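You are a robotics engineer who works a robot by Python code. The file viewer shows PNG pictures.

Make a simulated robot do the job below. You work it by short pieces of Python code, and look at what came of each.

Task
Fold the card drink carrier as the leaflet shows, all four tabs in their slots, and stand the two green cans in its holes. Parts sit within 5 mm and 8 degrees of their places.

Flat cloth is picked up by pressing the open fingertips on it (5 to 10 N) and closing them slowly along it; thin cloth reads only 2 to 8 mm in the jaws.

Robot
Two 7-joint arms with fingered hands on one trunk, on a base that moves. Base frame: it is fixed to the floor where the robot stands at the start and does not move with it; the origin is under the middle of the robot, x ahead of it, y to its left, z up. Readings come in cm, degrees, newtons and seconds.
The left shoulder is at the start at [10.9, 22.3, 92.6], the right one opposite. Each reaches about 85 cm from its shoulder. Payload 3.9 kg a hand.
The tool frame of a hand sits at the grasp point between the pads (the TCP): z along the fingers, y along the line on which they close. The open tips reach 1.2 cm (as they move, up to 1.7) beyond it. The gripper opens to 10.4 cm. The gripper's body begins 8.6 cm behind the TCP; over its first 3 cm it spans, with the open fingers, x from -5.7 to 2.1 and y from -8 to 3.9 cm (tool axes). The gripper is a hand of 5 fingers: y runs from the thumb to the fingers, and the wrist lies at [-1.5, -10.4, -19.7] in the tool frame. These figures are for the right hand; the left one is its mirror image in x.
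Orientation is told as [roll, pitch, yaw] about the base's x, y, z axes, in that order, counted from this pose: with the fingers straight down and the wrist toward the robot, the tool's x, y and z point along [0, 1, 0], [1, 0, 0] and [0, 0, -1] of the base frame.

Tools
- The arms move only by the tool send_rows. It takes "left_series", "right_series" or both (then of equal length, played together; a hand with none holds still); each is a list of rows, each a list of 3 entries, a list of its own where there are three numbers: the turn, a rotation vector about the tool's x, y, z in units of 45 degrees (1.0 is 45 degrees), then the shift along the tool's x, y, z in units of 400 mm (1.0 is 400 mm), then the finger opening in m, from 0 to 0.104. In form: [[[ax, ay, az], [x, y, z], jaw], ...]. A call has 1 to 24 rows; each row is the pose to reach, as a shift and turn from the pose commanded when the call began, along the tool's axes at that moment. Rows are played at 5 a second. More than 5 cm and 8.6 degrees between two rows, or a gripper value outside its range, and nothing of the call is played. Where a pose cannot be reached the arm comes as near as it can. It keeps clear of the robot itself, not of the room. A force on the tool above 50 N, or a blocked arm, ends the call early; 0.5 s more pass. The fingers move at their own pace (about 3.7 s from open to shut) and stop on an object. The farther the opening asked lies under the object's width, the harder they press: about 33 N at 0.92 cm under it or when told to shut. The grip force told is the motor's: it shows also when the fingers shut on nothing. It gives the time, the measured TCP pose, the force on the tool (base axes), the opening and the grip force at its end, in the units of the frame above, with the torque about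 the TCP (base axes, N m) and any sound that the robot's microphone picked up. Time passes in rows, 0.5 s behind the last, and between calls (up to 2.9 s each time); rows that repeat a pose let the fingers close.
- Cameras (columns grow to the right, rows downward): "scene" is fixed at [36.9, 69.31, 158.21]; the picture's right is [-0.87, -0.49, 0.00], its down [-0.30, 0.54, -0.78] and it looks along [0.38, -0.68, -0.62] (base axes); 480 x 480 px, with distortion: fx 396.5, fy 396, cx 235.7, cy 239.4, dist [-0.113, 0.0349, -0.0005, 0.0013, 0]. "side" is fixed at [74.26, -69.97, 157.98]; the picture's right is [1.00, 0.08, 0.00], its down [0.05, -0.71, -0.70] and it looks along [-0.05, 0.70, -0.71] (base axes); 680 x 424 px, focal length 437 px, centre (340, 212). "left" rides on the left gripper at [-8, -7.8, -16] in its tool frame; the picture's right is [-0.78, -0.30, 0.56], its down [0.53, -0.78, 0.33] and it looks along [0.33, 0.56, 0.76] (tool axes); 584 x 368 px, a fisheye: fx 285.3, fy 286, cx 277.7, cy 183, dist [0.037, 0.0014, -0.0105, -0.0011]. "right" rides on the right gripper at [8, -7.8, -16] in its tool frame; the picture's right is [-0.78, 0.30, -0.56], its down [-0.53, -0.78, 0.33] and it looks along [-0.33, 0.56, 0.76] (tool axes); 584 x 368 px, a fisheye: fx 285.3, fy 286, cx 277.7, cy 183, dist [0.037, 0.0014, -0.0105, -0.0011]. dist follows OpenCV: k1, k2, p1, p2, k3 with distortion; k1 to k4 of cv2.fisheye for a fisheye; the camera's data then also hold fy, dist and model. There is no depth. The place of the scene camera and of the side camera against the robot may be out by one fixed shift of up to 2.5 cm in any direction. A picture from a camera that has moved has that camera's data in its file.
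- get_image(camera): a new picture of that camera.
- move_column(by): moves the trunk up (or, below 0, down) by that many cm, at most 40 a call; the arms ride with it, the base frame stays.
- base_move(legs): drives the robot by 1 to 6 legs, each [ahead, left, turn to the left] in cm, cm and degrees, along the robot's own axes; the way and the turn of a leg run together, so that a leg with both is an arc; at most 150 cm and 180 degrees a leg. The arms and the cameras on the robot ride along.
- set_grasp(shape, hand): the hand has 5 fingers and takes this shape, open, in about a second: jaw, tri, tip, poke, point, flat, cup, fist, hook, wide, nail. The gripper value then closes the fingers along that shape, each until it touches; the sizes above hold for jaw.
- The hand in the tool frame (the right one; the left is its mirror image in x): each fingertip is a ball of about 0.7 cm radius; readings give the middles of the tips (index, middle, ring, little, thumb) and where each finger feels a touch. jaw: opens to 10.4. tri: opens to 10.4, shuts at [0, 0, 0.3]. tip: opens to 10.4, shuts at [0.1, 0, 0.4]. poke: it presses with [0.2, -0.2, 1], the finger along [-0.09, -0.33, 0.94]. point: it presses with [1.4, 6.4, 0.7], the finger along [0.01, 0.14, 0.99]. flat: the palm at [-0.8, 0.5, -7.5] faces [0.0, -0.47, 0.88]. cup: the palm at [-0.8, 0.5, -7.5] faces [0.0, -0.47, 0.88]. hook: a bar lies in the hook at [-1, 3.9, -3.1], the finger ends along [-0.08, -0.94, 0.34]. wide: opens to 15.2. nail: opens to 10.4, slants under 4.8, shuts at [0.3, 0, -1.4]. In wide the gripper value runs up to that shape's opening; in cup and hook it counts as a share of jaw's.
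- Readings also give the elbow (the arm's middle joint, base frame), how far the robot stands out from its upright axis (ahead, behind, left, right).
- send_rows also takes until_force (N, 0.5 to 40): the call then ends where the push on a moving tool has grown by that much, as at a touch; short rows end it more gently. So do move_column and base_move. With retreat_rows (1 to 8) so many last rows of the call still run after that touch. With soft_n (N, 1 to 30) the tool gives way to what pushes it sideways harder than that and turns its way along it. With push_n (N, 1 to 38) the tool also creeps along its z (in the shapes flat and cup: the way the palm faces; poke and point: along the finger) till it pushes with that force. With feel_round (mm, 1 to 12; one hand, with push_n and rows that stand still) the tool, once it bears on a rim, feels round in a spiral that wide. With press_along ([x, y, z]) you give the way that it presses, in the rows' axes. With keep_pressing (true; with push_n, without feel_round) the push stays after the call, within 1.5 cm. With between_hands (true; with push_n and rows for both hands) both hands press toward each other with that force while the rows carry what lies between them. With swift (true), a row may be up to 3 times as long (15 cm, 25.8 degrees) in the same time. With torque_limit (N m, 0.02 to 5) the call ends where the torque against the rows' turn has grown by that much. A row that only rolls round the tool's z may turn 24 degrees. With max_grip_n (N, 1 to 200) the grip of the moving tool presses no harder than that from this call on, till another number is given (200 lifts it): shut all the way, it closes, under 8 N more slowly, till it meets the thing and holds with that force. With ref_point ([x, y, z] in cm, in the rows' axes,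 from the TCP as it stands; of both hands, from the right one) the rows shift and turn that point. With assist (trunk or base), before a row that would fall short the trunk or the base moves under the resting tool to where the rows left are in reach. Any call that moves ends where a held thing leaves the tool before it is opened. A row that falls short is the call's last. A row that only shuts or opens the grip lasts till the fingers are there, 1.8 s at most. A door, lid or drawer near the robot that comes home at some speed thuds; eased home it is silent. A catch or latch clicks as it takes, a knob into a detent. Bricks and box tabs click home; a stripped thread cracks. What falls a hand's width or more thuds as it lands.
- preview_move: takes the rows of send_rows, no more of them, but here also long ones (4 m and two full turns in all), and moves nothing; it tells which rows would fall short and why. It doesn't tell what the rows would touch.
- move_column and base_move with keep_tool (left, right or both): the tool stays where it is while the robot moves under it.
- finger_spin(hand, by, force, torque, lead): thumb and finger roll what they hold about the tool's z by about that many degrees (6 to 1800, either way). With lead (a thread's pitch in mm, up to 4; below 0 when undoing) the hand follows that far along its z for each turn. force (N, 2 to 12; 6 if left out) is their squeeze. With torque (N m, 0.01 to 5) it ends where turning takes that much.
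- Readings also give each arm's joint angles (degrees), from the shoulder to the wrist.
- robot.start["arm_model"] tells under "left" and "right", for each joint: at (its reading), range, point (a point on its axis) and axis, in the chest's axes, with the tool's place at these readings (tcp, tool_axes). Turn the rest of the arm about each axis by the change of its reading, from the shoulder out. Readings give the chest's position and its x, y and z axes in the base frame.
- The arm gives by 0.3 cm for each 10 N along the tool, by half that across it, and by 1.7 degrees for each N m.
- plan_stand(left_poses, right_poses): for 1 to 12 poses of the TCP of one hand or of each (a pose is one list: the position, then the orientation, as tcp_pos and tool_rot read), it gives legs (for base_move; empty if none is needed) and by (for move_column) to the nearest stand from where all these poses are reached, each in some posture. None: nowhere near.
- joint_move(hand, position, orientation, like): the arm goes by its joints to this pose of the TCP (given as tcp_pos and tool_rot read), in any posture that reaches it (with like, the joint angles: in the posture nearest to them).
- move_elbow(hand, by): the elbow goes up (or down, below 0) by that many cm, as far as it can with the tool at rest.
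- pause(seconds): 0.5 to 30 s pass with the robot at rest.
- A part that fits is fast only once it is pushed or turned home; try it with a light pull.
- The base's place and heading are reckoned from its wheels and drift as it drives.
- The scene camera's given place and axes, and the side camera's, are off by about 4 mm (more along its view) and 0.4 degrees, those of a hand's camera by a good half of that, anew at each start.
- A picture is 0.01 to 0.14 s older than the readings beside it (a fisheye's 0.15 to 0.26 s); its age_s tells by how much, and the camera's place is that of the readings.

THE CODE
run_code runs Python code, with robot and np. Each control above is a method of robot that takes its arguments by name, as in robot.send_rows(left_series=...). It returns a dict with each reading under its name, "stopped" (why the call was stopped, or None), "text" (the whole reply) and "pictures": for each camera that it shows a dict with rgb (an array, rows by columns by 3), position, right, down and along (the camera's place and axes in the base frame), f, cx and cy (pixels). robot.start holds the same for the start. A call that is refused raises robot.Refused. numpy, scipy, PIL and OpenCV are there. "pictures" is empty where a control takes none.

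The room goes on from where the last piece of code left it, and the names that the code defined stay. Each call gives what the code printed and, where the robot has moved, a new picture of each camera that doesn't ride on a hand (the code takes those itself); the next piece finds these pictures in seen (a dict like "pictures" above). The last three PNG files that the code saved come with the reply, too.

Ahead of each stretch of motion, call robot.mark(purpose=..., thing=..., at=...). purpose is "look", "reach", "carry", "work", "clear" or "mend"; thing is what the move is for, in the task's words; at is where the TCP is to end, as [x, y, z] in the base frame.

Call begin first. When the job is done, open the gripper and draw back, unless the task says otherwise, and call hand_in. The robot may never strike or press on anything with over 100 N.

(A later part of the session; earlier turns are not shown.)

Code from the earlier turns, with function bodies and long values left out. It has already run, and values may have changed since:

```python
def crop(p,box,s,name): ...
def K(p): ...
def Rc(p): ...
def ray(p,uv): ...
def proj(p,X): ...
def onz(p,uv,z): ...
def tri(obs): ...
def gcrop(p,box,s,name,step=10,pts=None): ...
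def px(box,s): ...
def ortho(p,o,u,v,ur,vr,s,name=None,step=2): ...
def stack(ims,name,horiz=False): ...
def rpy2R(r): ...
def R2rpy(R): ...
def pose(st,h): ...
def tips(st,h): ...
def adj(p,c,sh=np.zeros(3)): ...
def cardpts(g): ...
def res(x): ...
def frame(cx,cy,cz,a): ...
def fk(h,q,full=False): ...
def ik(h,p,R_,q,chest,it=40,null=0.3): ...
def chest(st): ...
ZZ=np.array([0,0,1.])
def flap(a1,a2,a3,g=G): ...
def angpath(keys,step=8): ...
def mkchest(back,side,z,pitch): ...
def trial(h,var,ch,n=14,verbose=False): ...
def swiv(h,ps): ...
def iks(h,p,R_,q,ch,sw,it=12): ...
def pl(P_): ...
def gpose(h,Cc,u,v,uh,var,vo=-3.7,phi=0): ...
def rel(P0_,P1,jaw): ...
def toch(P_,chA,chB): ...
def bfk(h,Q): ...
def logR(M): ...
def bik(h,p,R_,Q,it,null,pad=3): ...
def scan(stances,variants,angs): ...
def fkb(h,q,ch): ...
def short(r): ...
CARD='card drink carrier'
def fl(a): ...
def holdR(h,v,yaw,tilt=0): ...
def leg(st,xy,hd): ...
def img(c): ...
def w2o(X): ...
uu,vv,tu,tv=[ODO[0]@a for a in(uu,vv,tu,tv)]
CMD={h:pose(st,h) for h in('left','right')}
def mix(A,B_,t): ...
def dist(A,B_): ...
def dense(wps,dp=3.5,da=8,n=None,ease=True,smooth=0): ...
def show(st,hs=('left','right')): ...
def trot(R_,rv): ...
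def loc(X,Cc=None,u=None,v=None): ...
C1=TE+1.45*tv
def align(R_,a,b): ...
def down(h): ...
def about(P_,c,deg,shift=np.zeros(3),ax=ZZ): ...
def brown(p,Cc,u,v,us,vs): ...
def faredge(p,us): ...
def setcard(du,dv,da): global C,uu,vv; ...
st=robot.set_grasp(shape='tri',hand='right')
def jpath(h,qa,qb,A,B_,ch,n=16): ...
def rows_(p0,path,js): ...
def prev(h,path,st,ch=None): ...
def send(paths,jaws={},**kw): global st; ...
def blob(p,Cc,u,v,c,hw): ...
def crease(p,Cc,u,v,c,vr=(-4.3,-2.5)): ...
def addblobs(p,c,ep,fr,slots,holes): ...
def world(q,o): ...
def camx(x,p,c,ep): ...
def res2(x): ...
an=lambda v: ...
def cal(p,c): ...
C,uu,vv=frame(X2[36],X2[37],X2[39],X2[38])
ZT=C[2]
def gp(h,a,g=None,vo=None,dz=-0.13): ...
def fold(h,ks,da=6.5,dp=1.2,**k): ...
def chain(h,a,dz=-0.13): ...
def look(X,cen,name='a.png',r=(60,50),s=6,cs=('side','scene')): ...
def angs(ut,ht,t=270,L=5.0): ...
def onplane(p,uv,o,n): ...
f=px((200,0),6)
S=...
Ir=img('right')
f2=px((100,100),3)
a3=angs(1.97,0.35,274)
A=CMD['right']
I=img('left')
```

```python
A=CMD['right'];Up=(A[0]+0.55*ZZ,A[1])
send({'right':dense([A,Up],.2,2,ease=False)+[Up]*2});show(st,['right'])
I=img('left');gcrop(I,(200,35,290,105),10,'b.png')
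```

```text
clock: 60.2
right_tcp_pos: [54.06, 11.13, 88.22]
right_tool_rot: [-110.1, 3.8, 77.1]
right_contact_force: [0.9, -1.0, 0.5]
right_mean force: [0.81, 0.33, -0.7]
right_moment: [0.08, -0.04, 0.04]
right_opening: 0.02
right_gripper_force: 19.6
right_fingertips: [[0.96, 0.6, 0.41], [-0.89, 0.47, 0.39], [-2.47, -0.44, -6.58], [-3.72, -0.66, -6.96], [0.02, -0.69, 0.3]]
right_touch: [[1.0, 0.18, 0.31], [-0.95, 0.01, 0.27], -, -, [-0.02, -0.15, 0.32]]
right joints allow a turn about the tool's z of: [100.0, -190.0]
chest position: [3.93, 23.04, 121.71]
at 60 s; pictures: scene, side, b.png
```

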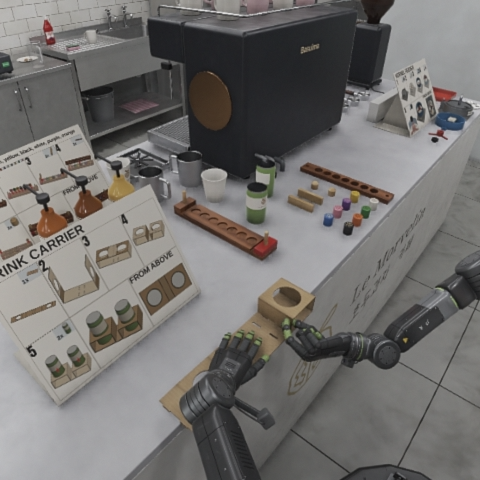

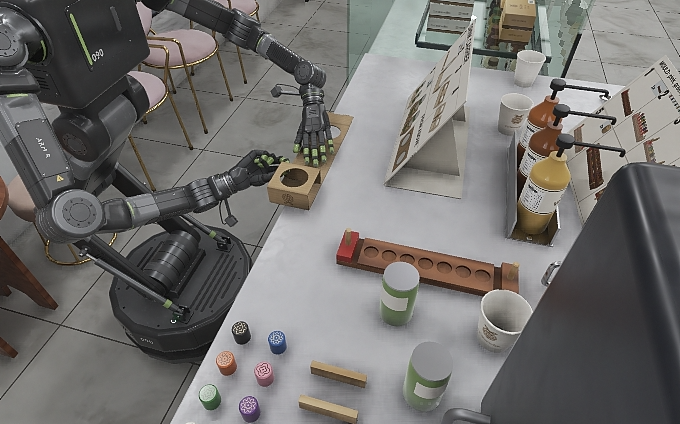

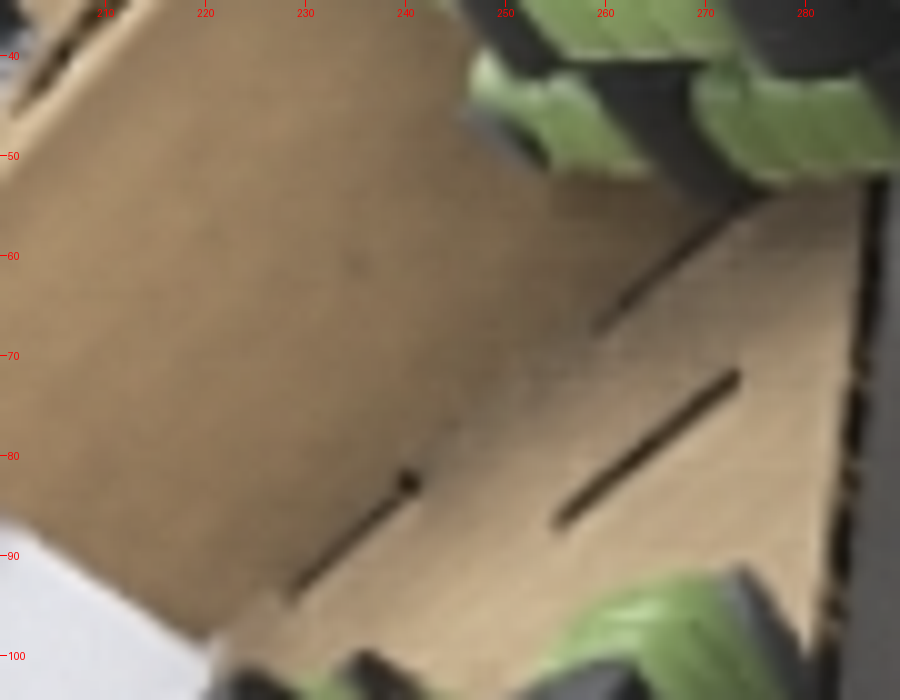

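```python
crop(img('right'),(180,130,330,260),5,'c.png')
robot.mark(purpose='mend',thing=CARD,at=fl(A[0]))
send({'right':[(Up[0]+.15*ZZ,Up[1]),(Up[0]+.3*ZZ,Up[1])]});print(st['right_tcp_pos'],st['right_contact_force'],st.get('heard'))
I=img('left');gcrop(I,(200,35,290,105),8,'a.png')
send({'right':dense([CMD['right'],(A[0]-0.15*ZZ,A[1])],.12,2,ease=False)},until_force=9.5);show(st,['right'])
I=img('left');gcrop(I,(200,35,290,105),8,'b.png')
```

```text
[54.12, 11.12, 88.61] [0.9, -0.4, 0.4] None
clock: 63.8
right_tcp_pos: [54.08, 11.0, 87.85]
right_tool_rot: [-110.3, 3.8, 77.1]
right_contact_force: [0.6, 2.1, 6.4]
right_moment: [0.02, -0.04, 0.03]
right_opening: 0.02
right_gripper_force: 20.0
right_fingertips: [[0.96, 0.6, 0.41], [-0.89, 0.47, 0.39], [-2.47, -0.44, -6.58], [-3.72, -0.66, -6.96], [-0.12, -0.7, 0.15]]
right_touch: [[0.89, 0.21, 0.4], [-0.9, 0.09, 0.39], -, -, [-0.08, -0.27, 0.29]]
right joints allow a turn about the tool's z of: [90.0, -180.0]
chest position: [3.76, 23.08, 121.72]
heard: click, click
at 64 s; pictures: scene, side, c.png, a.png, b.png
```

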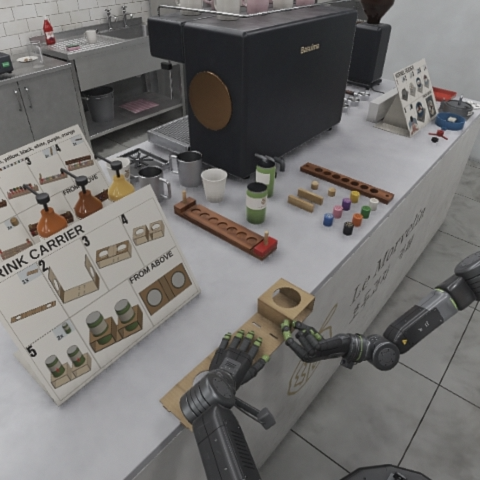

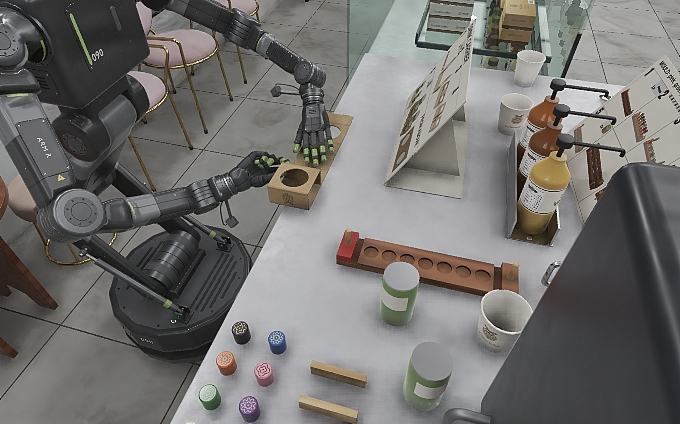

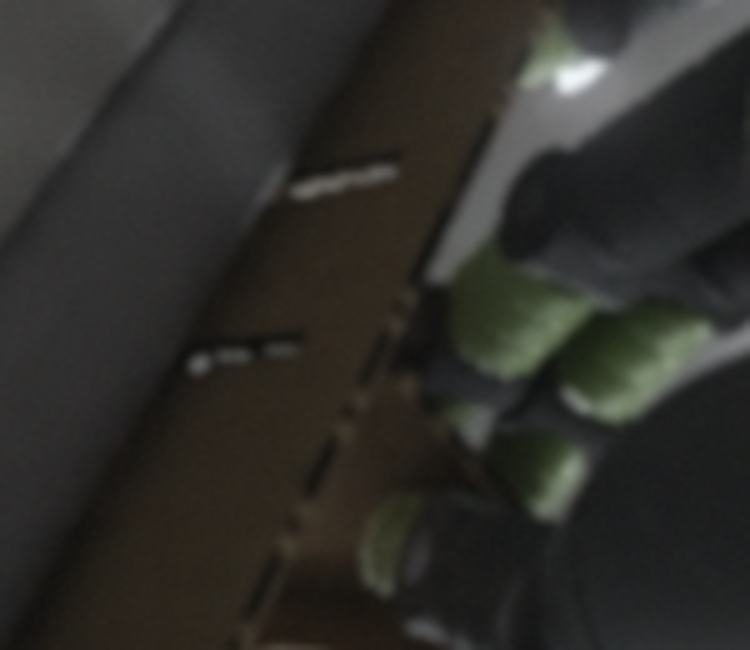

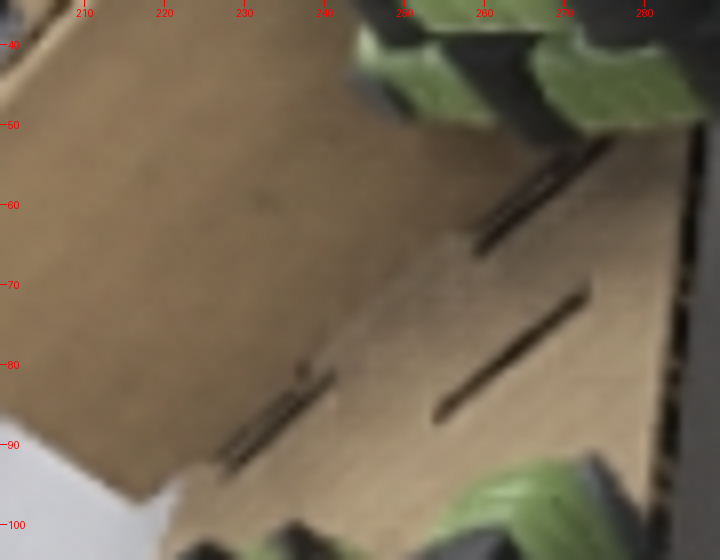

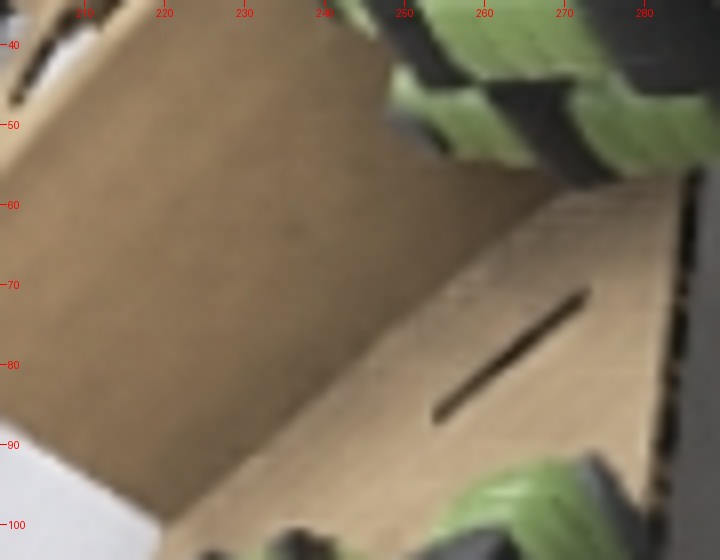

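```python
c=C-3*uu
Lr=about(CMD['left'],c,3.2);Rr_=about(CMD['right'],c,3.2,0.25*ZZ)
robot.mark(purpose='work',thing=CARD,at=fl(Rr_[0]))
send({'left':dense([CMD['left'],Lr],n=5),'right':dense([CMD['right'],Rr_],n=5)});show(st)
I=img('left');gcrop(I,(200,35,290,105),8,'a.png')
stack([ortho(img(a),C1,tu,tv,(-34,20),(-8,8),28) for a in('side','scene','left')],'b.png')
print(faredge(img('side'),[-24,-22,-20,0,2,4,6,8]))
```

```text
clock: 65.2
left_tcp_pos: [58.43, 25.94, 81.12]
left_tool_rot: [7.7, -14.0, -82.1]
left_contact_force: [0.8, -1.2, 9.9]
left_moment: [-0.9, -0.03, 0.06]
left_opening: 9.6
left_gripper_force: 0.0
left_fingertips: [[-1.1, 9.6, -2.5], [0.97, 10.64, -1.96], [3.23, 9.63, -2.32], [5.52, 7.41, -3.53], [-4.04, 5.57, -4.71]]
left_touch: [[-1.2, 9.46, -1.96], [1.0, 10.57, -1.42], -, -, -]
right_tcp_pos: [54.08, 11.08, 87.9]
right_tool_rot: [-110.3, 3.9, 80.2]
right_contact_force: [-3.0, 4.3, 3.7]
right_moment: [0.06, -0.04, 0.02]
right_opening: 0.02
right_gripper_force: 20.1
right_fingertips: [[0.96, 0.6, 0.41], [-0.91, 0.59, 0.43], [-2.47, -0.44, -6.58], [-3.72, -0.66, -6.96], [-0.09, -0.62, 0.25]]
right_touch: [[0.81, 0.16, 0.3], [-0.91, 0.02, 0.35], -, -, [-0.09, -0.17, 0.31]]
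left joints allow a turn about the tool's z of: [140.0, -150.0]
right joints allow a turn about the tool's z of: [90.0, -190.0]
chest position: [3.75, 23.09, 121.72]
(np.float64(-0.7517078918268171), np.float64(-0.00742312359199282), np.float64(0.08787271114865902))
at 65 s; pictures: scene, side, a.png, b.png
```

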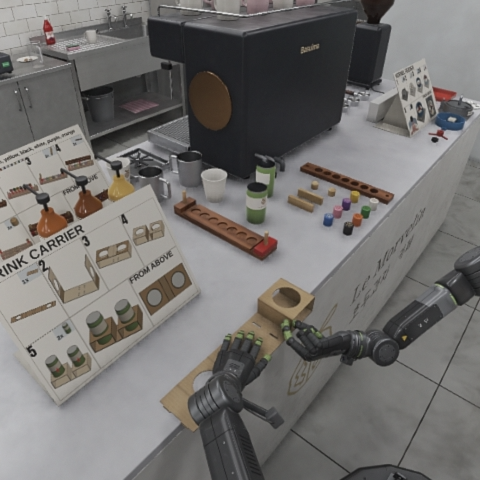

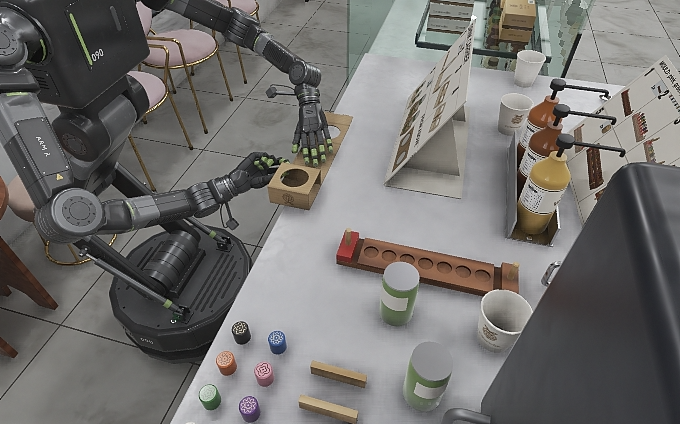

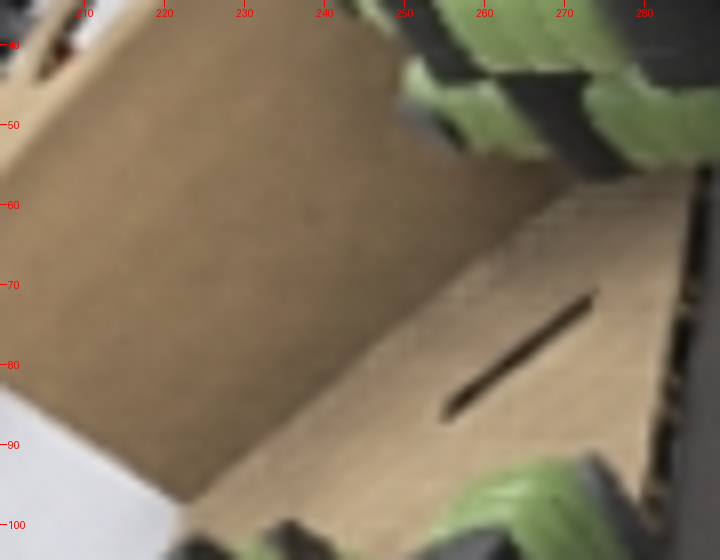

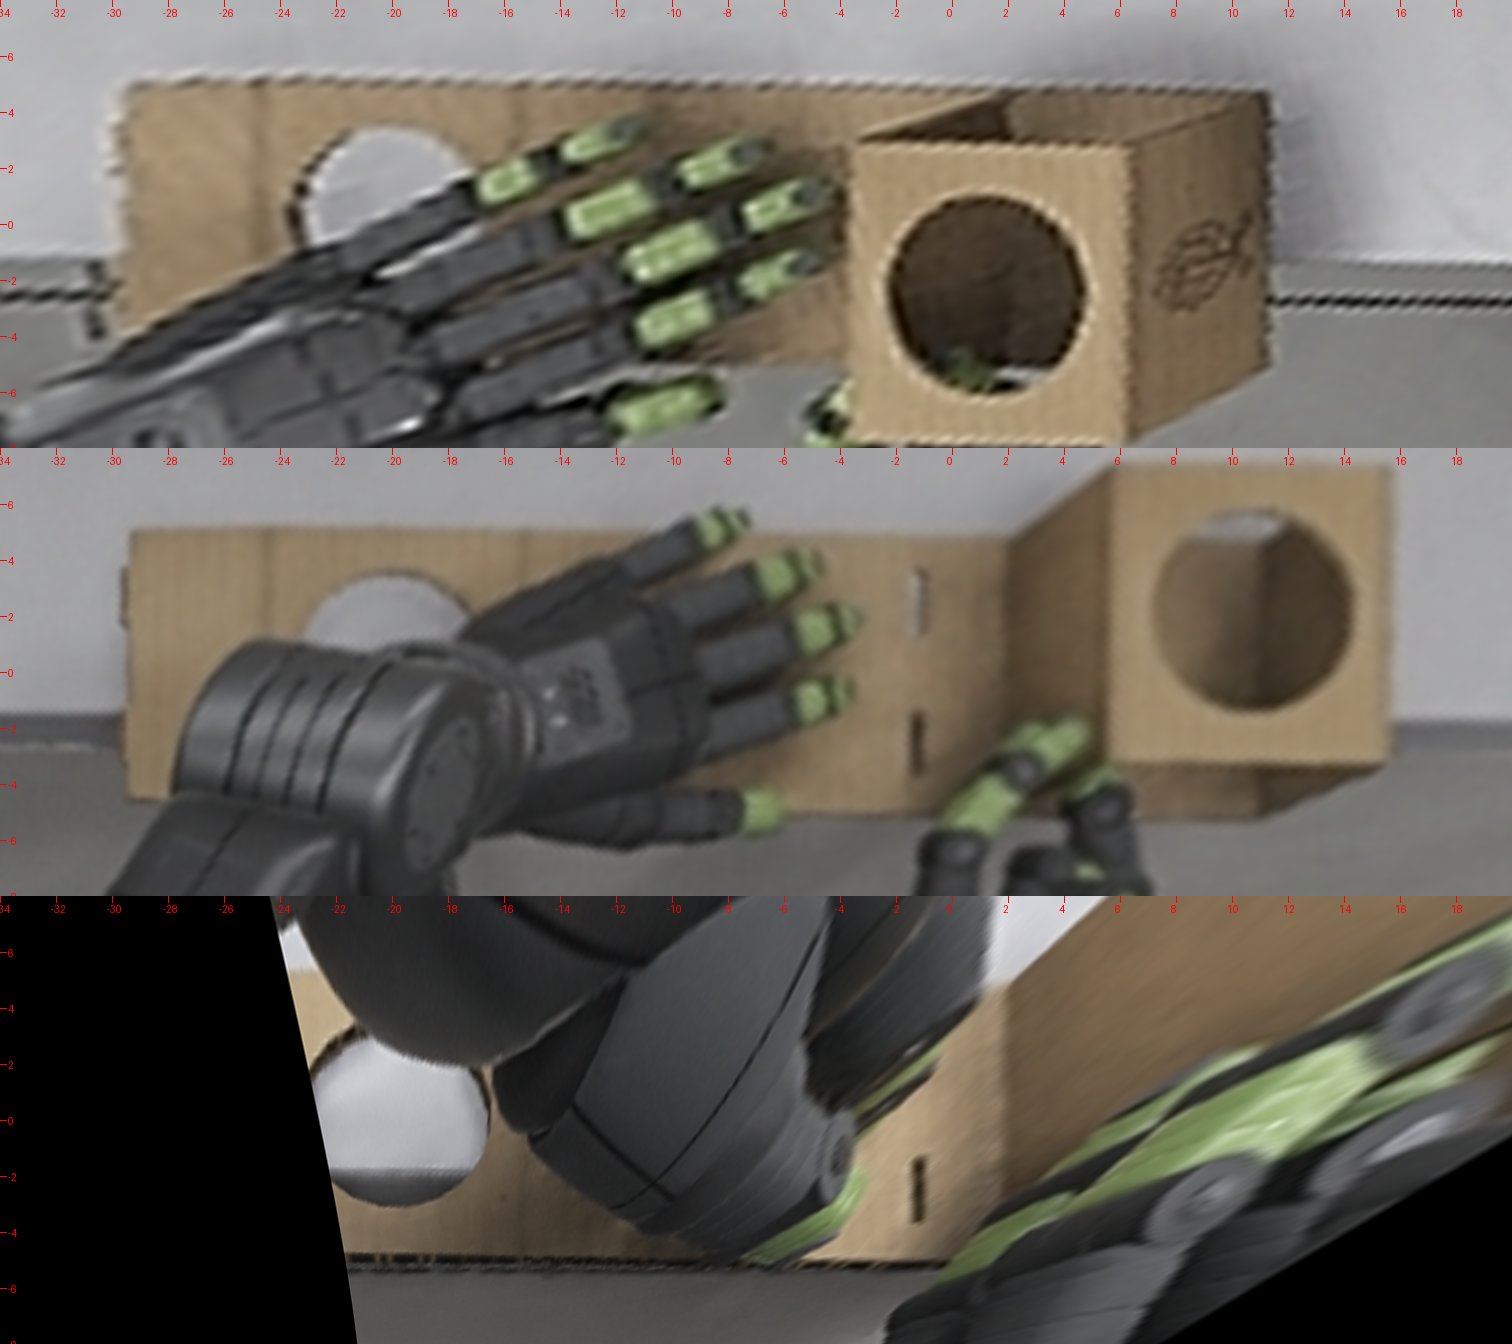

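```python
setcard(0.35,-0.05,-0.75)
A=about(CMD['right'],c,-1.6,0.1*ZZ);Bk=(A[0]-4*vv+0.3*ZZ,A[1])
robot.mark(purpose='clear',thing=CARD,at=fl(Bk[0]))
pa=[A]*3+dense([A,Bk],1.2,5)
send({'right':pa},{'right':[1.5]*4+[2.7]*(len(pa)-4)});show(st);print(st['right_joint angles'],st['left_joint angles'])
I=img('left');gcrop(I,(150,0,330,130),7,'b.png',pts=proj(I,chain('right',(90,90,90))))
look(chain('right',(90,90,90)),C+4*uu+3*ZZ,r=(35,30),s=10);Ir=img('right');gcrop(Ir,(100,100,400,368),3.5,'c.png',20,pts=proj(Ir,chain('right',(90,90,90))))
```

```text
clock: 67.2
left_tcp_pos: [58.45, 25.94, 81.1]
left_tool_rot: [7.6, -14.3, -82.1]
left_contact_force: [0.5, 0.0, 9.5]
left_moment: [-0.86, 0.0, -0.01]
left_opening: 0.0
left_gripper_force: 0.2
left_fingertips: [[-1.19, 9.51, -2.53], [0.97, 10.64, -1.96], [3.23, 9.63, -2.32], [5.52, 7.41, -3.53], [-4.04, 5.57, -4.71]]
left_touch: [[-1.23, 9.42, -2.0], [1.0, 10.49, -1.54], -, -, -]
right_tcp_pos: [50.22, 11.69, 88.06]
right_tool_rot: [-109.9, 4.4, 78.7]
right_contact_force: [-0.6, -0.7, -0.2]
right_moment: [0.02, 0.03, -0.01]
right_opening: 2.71
right_gripper_force: 0.0
right_fingertips: [[0.77, 2.09, 0.47], [-0.95, 2.0, 0.43], [-2.51, -0.65, -5.62], [-3.6, -0.91, -6.19], [0.02, -2.13, 0.31]]
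right joints allow a turn about the tool's z of: [120.0, -210.0]
chest position: [3.81, 23.04, 121.72]
[31.3, 32.3, -86.7, 93.0, -101.0, -47.5, 33.7] [39.3, 40.7, -54.1, 84.4, 89.4, -41.8, -56.8]
side (263, 147, 333, 207)
scene (244, 277, 314, 337)
at 67 s; pictures: scene, side, b.png, a.png, c.png
```

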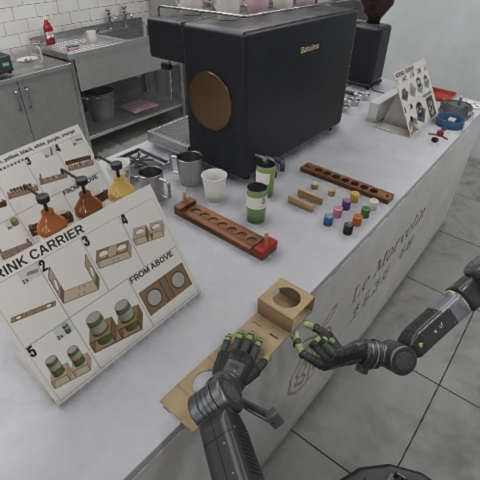

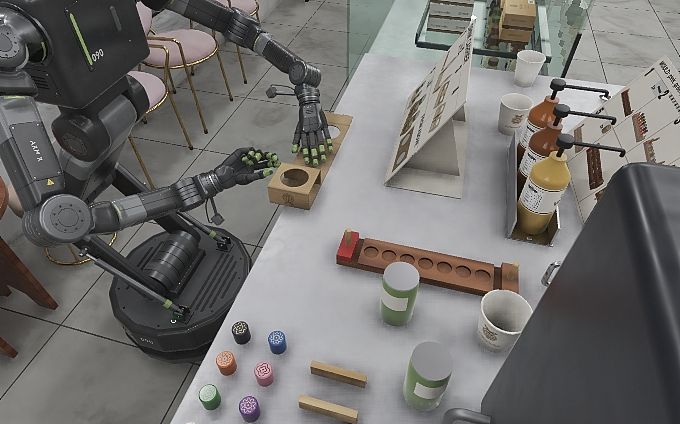

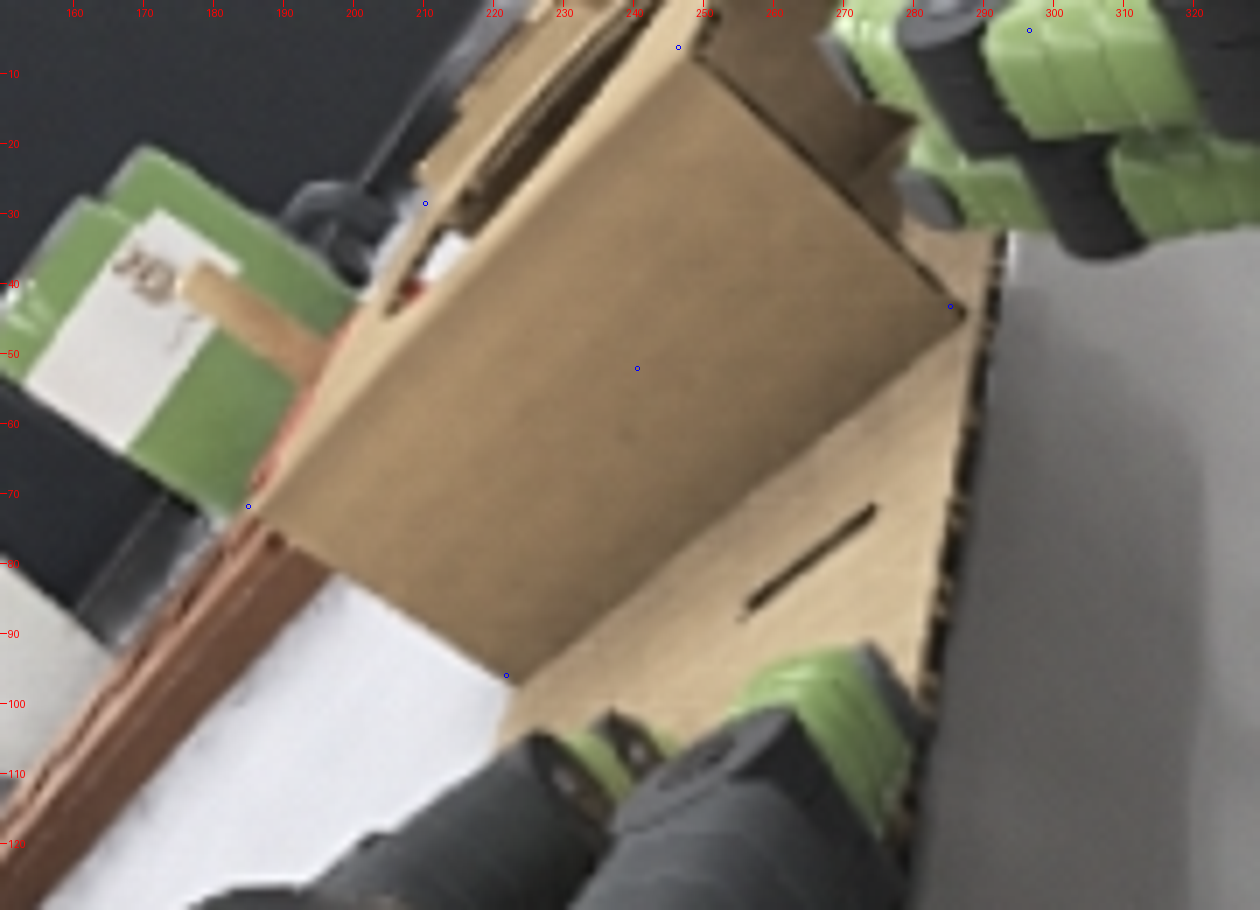

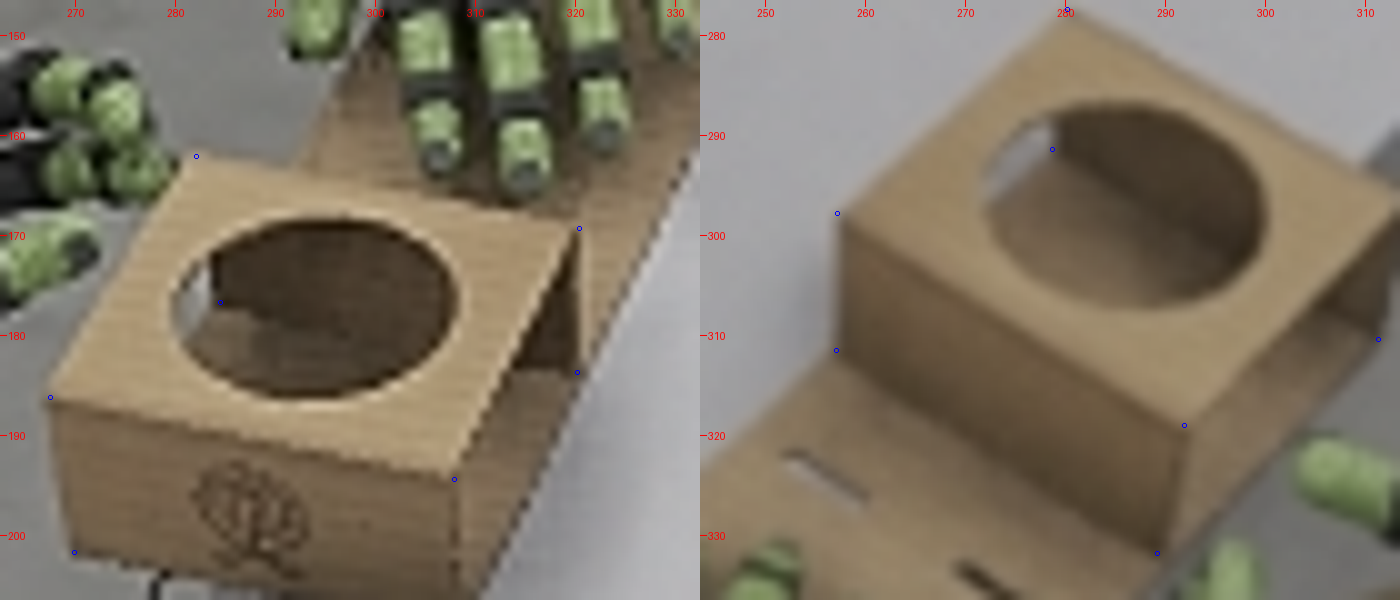

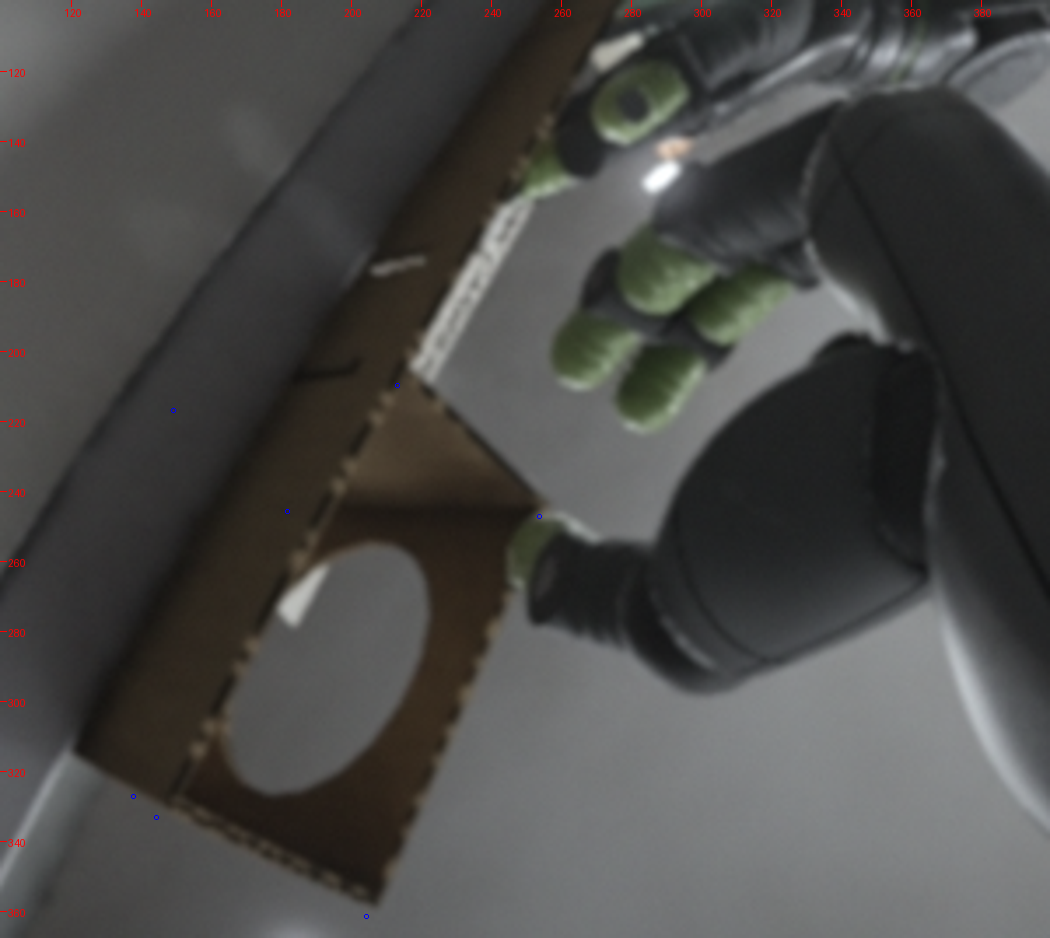

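```python
setcard(0.15,-0.15,-0.75)
Rh=trot(holdR('right',vv,25),[0.5,0,0]);TOP=5.0
Hh=(C+9.3*uu+1.85*vv+(TOP+1.25+1.6)*ZZ,Rh)
ch=chest(st);qa=np.array(st['right_joint angles'])
for sw in(55,70,85):
    q,e,ps=iks('right',*Hh,[67,32,-80,85,50,-48,25],ch,sw,25);print(sw,q.round(),loc(ps[3]),loc(ps[5]))
print(swiv('right',fk('right',qa,True)[2]@ch[1].T))
q,e,ps=iks('right',*Hh,[67,32,-80,85,50,-48,25],ch,80,25)
jp=jpath('right',qa,q,CMD['right'],Hh,ch,10)
for a in jp: print(loc(a[0]),loc(a[0]+a[1]@[0,-2.1,.4]),loc(a[0]+a[1]@[0,-4,-6]),loc(a[0]+a[1]@[8,-7.8,-16]))
print(dist(jp[0],jp[-1]),short(prev('right',jp[1:],st)))
```

```text
55 [ 54.  28. -52.  93.  42. -74.  25.] [ 36.34 -26.8   19.67] [15.   -6.82 27.67]
70 [ 64.  33. -68.  93.  49. -66.  33.] [ 38.73 -25.42  24.55] [14.99 -6.83 27.67]
85 [ 77.  35. -86.  93.  55. -57.  41.] [ 39.75 -24.18  29.93] [15.   -6.83 27.68]
69.66195967617729
[ 1.92 -7.61  2.96] [ 4.   -7.22  3.25] [  6.11 -13.21   1.19] [ 10.73 -19.82  -9.45]
[ 4.96 -2.91  3.04] [ 7.09 -2.74  3.07] [ 8.28 -9.19  1.8 ] [ 10.96 -17.8   -8.06]
[7.86 0.89 2.93] [9.98 0.79 2.72] [10.29 -5.87  2.35] [ 10.79 -16.07  -6.27]
[10.42  3.78  2.69] [12.48  3.38  2.27] [12.03 -3.25  2.91] [ 10.36 -14.55  -4.02]
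[12.44  5.75  2.41] [14.38  5.07  1.82] [13.37 -1.31  3.53] [  9.72 -13.21  -1.32]
[13.79  6.87  2.21] [15.56  5.9   1.5 ] [14.24 -0.02  4.3 ] [  8.93 -12.03   1.86]
[14.36  7.17  2.24] [15.94  5.94  1.48] [14.57  0.66  5.32] [  8.06 -11.01   5.49]
[14.13  6.75  2.66] [15.5   5.29  1.92] [14.34  0.78  6.7 ] [  7.19 -10.13   9.56]
[13.13  5.68  3.65] [14.31  4.03  2.97] [13.61  0.39  8.53] [ 6.39 -9.41 14.02]
[11.46  4.02  5.34] [12.47  2.22  4.79] [12.44 -0.46 10.9 ] [ 5.74 -8.86 18.84]
[9.3  1.85 7.85] [10.19 -0.06  7.47] [10.97 -1.73 13.88] [ 5.29 -8.47 23.92]
(np.float64(12.959796380520425), np.float64(124.6384174245581)) every row is in reach
at 67 s; pictures: scene, side
```

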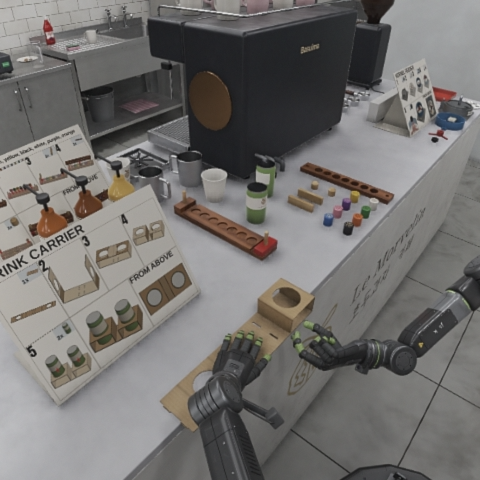

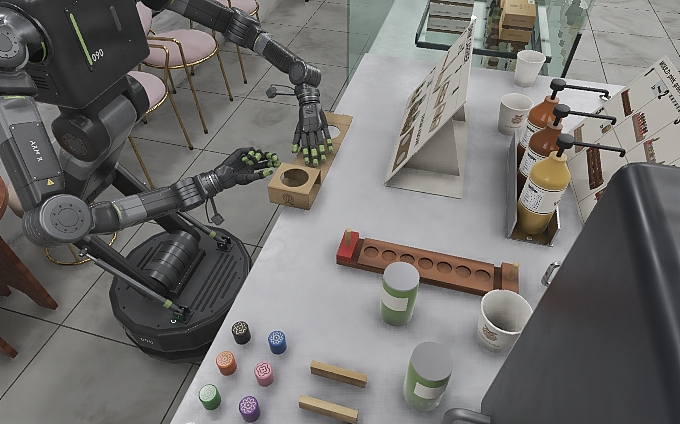

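```python
def hpts(h,op):
    y=op/2+.7;k=op/10.4
    P_=[(.9,y,.4,.9),(-.9,y,.4,.9),(1,y+.8*(1-k),-.7,.9),(-1,y+.8*(1-k),-.7,.9),(1.1,2.7+2.8*k,-2.8,1),(-1,2.7+2.8*k,-2.8,1),(1.2,3,-7.3,1.2),(-1.5,3,-7.3,1.2),(-4.3,2.5,-7.5,1.2),(-2.8,0,-3.5,1.1),(-4,0,-4,1.1),
        (0,-y,.3,1),(0,-y-.8*(1-k),-1.5,1),(0,-3.2-1.5*k,-5,1.6),(0,-3.5,-9,2.2),(-2,-2.5,-11,3.8),(-1.5,-7,-15.3,4),(-1.5,-10.4,-19.7,4.5),(8.3,-8.3,-16.8,2.4),(4.5,-9,-17,1)]
    P_=np.array(P_,float)
    if h=='left':P_[:,0]*=-1
    return P_
def boxd(X,lo,hi): 
    d=np.maximum(np.maximum(np.array(lo)-X,X-np.array(hi)),0);return np.linalg.norm(d,axis=1)
def clear(h,pa,op,boxes):
    H=hpts(h,op);o={}
    for n,(lo,hi) in boxes.items():
        d=np.array([boxd(loc(a[0]+H[:,:3]@a[1].T),lo,hi)-H[:,3] for a in pa]);o[n]=d.min(1).round(1)
    return o
BX={'box':((1.5,-5,0),(10.9,5,5)),'table':((-100,-1.3,-80),(100,60,0)),'card':((-30,-5,-.3),(11,5,0))}
A=CMD['right'];L3=lambda a,b,c_:C+a*uu+b*vv+c_*ZZ
pa=dense([A,(L3(4,-8,10),mix(A,Hh,.38)[1]),(L3(8.5,.5,10),mix(A,Hh,.85)[1]),Hh],2.5,7.5,smooth=1)
cl=clear('right',pa,2.7,BX);print(cl);r=short(prev('right',pa,st));print(r)
if r.startswith('every') and min(a.min() for a in cl.values())>.8:
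    robot.mark(purpose='reach',thing=CARD,at=fl(Hh[0]-1.6*ZZ))
    send({'right':pa});show(st,['right']);print(st['right_joint angles'],loc(tips(st,'right')))
    Ir=img('right');crop(Ir,(0,0,584,368),2,'a.png');stack([ortho(Ir,C+z*ZZ,uu,vv,(-12,14),(-7,7),45,step=1) for z in(0,5)],'b.png')
```

```text
{'box': array([1.4, 1.4, 1.3, 1.5, 2.1, 2.6, 2.8, 3.1, 3.5, 3.4, 3.3, 3.3, 3.3,
       3.2, 3.1, 3. , 2.3, 1.8, 1.5]), 'table': array([5.4, 6. , 6.7, 7.5, 8.3, 8.8, 8.9, 9.1, 9.3, 9.1, 8.9, 8.7, 8.5,
       8.3, 8.1, 8. , 7.3, 6.8, 6.5]), 'card': array([2.5, 3.4, 4.5, 5.5, 6.6, 7.3, 7.7, 8. , 8.4, 8.3, 8.3, 8.3, 8.3,
       8.2, 8.1, 8. , 7.3, 6.8, 6.5])}
every row is in reach
clock: 71.6
right_tcp_pos: [57.95, 2.51, 92.93]
right_tool_rot: [-0.3, 0.6, 13.0]
right_contact_force: [-0.3, 0.0, -0.3]
right_moment: [0.04, -0.01, 0.01]
right_opening: 2.71
right_gripper_force: 0.1
right_fingertips: [[0.77, 2.09, 0.47], [-0.95, 2.0, 0.43], [-2.51, -0.65, -5.62], [-3.6, -0.91, -6.19], [0.02, -2.13, 0.31]]
right joints allow a turn about the tool's z of: [90.0, -110.0]
chest position: [4.11, 23.18, 121.8]
[44.0, 18.7, -35.5, 94.5, 32.0, -83.2, 14.2] [[ 7.67  3.27  7.25]
 [ 9.26  3.92  7.3 ]
 [11.75  2.23 13.38]
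 [12.84  2.46 13.96]
 [10.14 -0.23  7.46]]
at 72 s; pictures: scene, side, a.png, b.png
```

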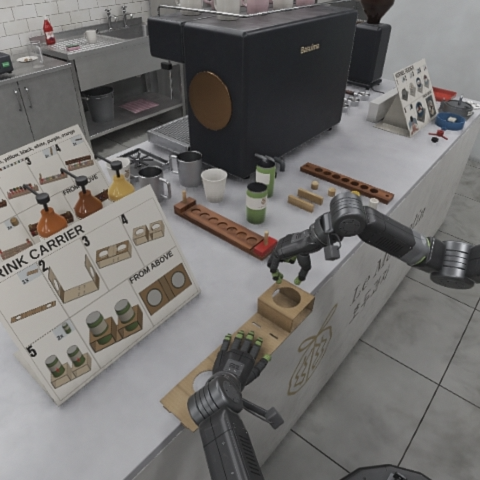

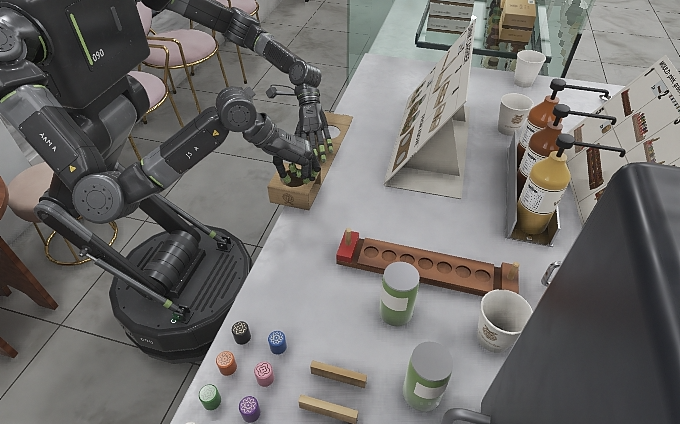

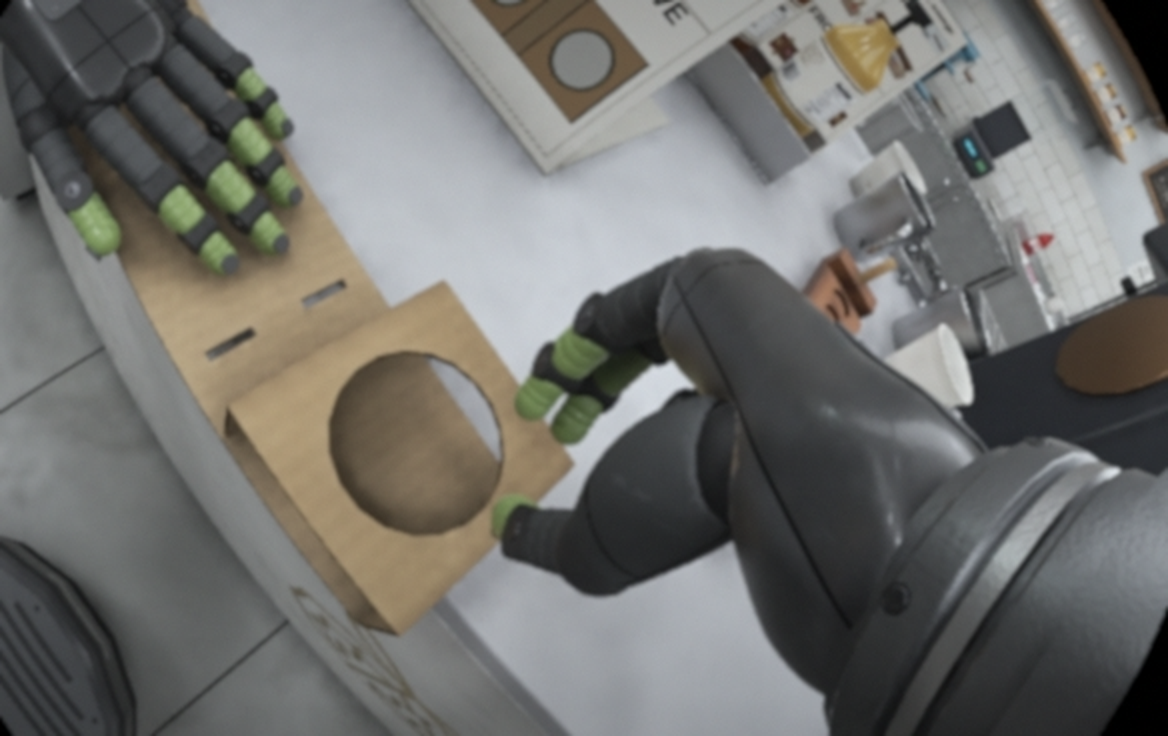

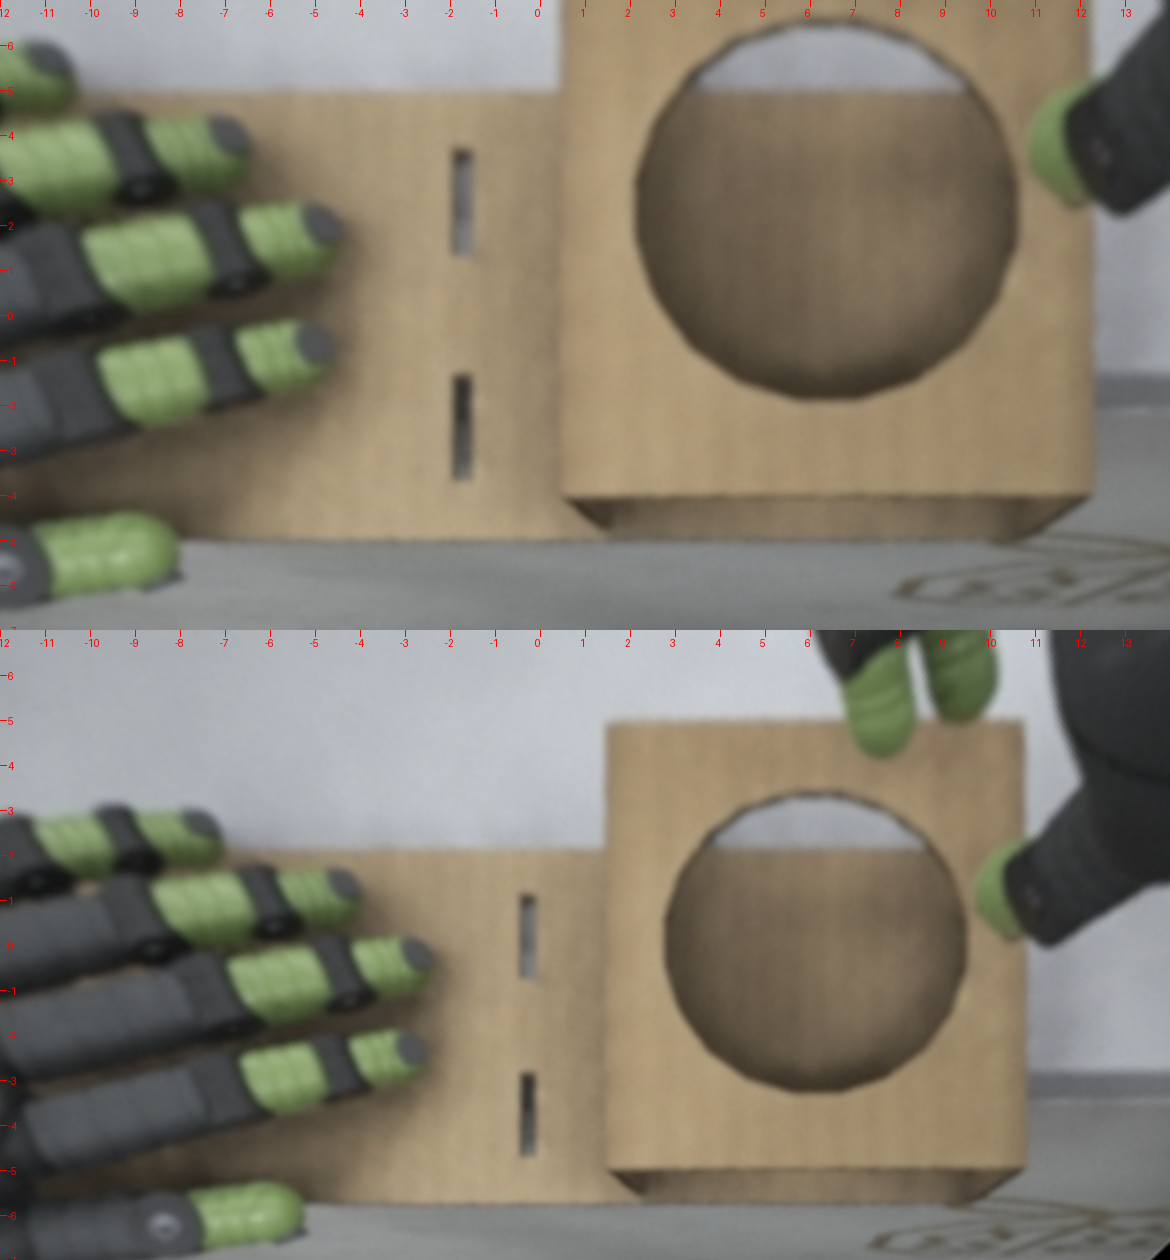

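```python
C=C-0.08*uu+0.03*vv
A=CMD['right'];Hd=(A[0]+0.35*vv-0.08*uu-1.45*ZZ,A[1])
send({'right':dense([A,Hd],.4,5)})
send({'right':[CMD['right']]*5},push_n=8,keep_pressing=True);show(st);print(loc(tips(st,'right')))
Ir=img('right');stack([ortho(Ir,C+z*ZZ,uu,vv,(-12,14),(-7,7),40,step=1) for z in(0,5)],'b.png')
Gl=gp('left',(0,0,0));Prl=(Gl[0]-4*Gl[1][:,2],Gl[1]);CMD['left']=pose(st,'left')
ch=chest(st);qa=np.array(st['left_joint angles']);q,e,ps=iks('left',*Prl,[-9,3,19,115,38,-63,141],ch,8,25);print(qa,q.round())
jp=jpath('left',qa,q,CMD['left'],Prl,ch,10)
for a in jp: print(loc(a[0]),loc(a[0]+a[1]@[0,6,.4]),loc(a[0]+a[1]@[0,-6,.3]),loc(a[0]+a[1]@[-8,-7.8,-16]),loc(a[0]+a[1]@[1.5,-10.4,-19.7]))
print(dist(jp[0],jp[-1]),sum(dist(a,b)[1] for a,b in zip(jp[:-1],jp[1:])))
```

```text
clock: 74.6
left_tcp_pos: [58.45, 25.93, 81.16]
left_tool_rot: [7.8, -14.3, -82.2]
left_contact_force: [0.3, -1.5, 11.1]
left_mean force: [0.33, 0.94, 10.17]
left_moment: [-0.97, -0.1, 0.07]
left_opening: 9.61
left_gripper_force: 0.1
left_fingertips: [[-1.24, 9.45, -2.42], [1.08, 10.42, -1.8], [3.23, 9.63, -2.32], [5.52, 7.41, -3.53], [-4.04, 5.57, -4.71]]
left_touch: [[-1.31, 9.4, -2.03], [0.95, 10.37, -1.3], -, -, -]
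right_tcp_pos: [58.33, 2.6, 91.57]
right_tool_rot: [-0.3, 0.3, 13.0]
right_contact_force: [0.4, -0.6, 7.8]
right_mean force: [0.08, -0.09, 6.72]
right_still pressing with: 8
right_moment: [0.0, 0.18, 0.01]
right_opening: 2.71
right_gripper_force: 0.0
right_fingertips: [[0.88, 2.05, 0.41], [-0.94, 2.04, 0.41], [-2.51, -0.65, -5.62], [-3.6, -0.91, -6.19], [0.02, -2.13, 0.31]]
right_touch: [-, -, -, -, [0.36, -2.4, 1.22]]
right joints allow a turn about the tool's z of: [100.0, -110.0]
chest position: [3.9, 23.07, 121.77]
[[ 7.5   3.51  5.96]
 [ 9.15  4.28  5.97]
 [11.67  2.53 12.02]
 [12.76  2.76 12.6 ]
 [10.05  0.09  6.08]]
[ 39.2  40.7 -54.1  84.5  89.4 -41.7 -56.8] [ -7.   4.  20. 112.  39. -64. 139.]
[-13.67  -2.77  -4.03] [-8.13 -0.7  -2.93] [-19.08  -4.7   -5.8 ] [-20.75 -16.09   8.36] [-27.31  -9.    12.51]
[-10.18  -3.99  -2.29] [-5.34 -0.72 -0.83] [-14.79  -7.2   -4.41] [-17.21 -16.    11.39] [-25.48  -9.68  12.95]
[-7.61 -4.82 -0.26] [-3.75 -0.43  1.14] [-11.15  -9.24  -2.28] [-14.96 -15.19  14.54] [-24.31 -10.49  13.43]
[-6.08 -5.17  1.84] [-3.38  0.13  2.76] [ -8.34 -10.54   0.4 ] [-14.21 -13.75  17.37] [-23.85 -11.45  13.82]
[-5.7  -5.03  3.8 ] [-4.25  0.81  3.83] [ -6.59 -10.95   3.34] [-15.07 -11.9   19.47] [-24.05 -12.57  14.03]
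[-6.55 -4.5   5.32] [-6.3   1.4   4.16] [ -6.17 -10.43   6.2 ] [-17.51 -10.05  20.48] [-24.84 -13.92  14.  ]
[-8.71 -3.8   6.17] [-9.42  1.61  3.63] [-7.32 -9.14  8.53] [-21.39  -8.75  20.15] [-26.13 -15.56  13.68]
[-12.15  -3.27   6.1 ] [-13.43   1.15   2.22] [-10.21  -7.47   9.92] [-26.32  -8.62  18.41] [-27.8  -17.58  13.09]
[-16.77  -3.37   4.99] [-18.1  -0.3  -0. ] [-14.86  -6.06  10.01] [-31.78 -10.22  15.43] [-29.72 -20.05  12.27]
[-22.32  -4.63   2.86] [-23.15  -3.01  -2.87] [-21.05  -5.7    8.63] [-37.05 -13.94  11.64] [-31.75 -23.03  11.29]
[-28.42  -7.51  -0.13] [-28.28  -7.13  -6.13] [-28.32  -7.23   5.87] [-41.41 -19.81   7.67] [-33.75 -26.53  10.27]
(np.float64(15.974881432401514), np.float64(145.4889023351482)) 215.7719893764232
at 75 s; pictures: scene, side, b.png
```

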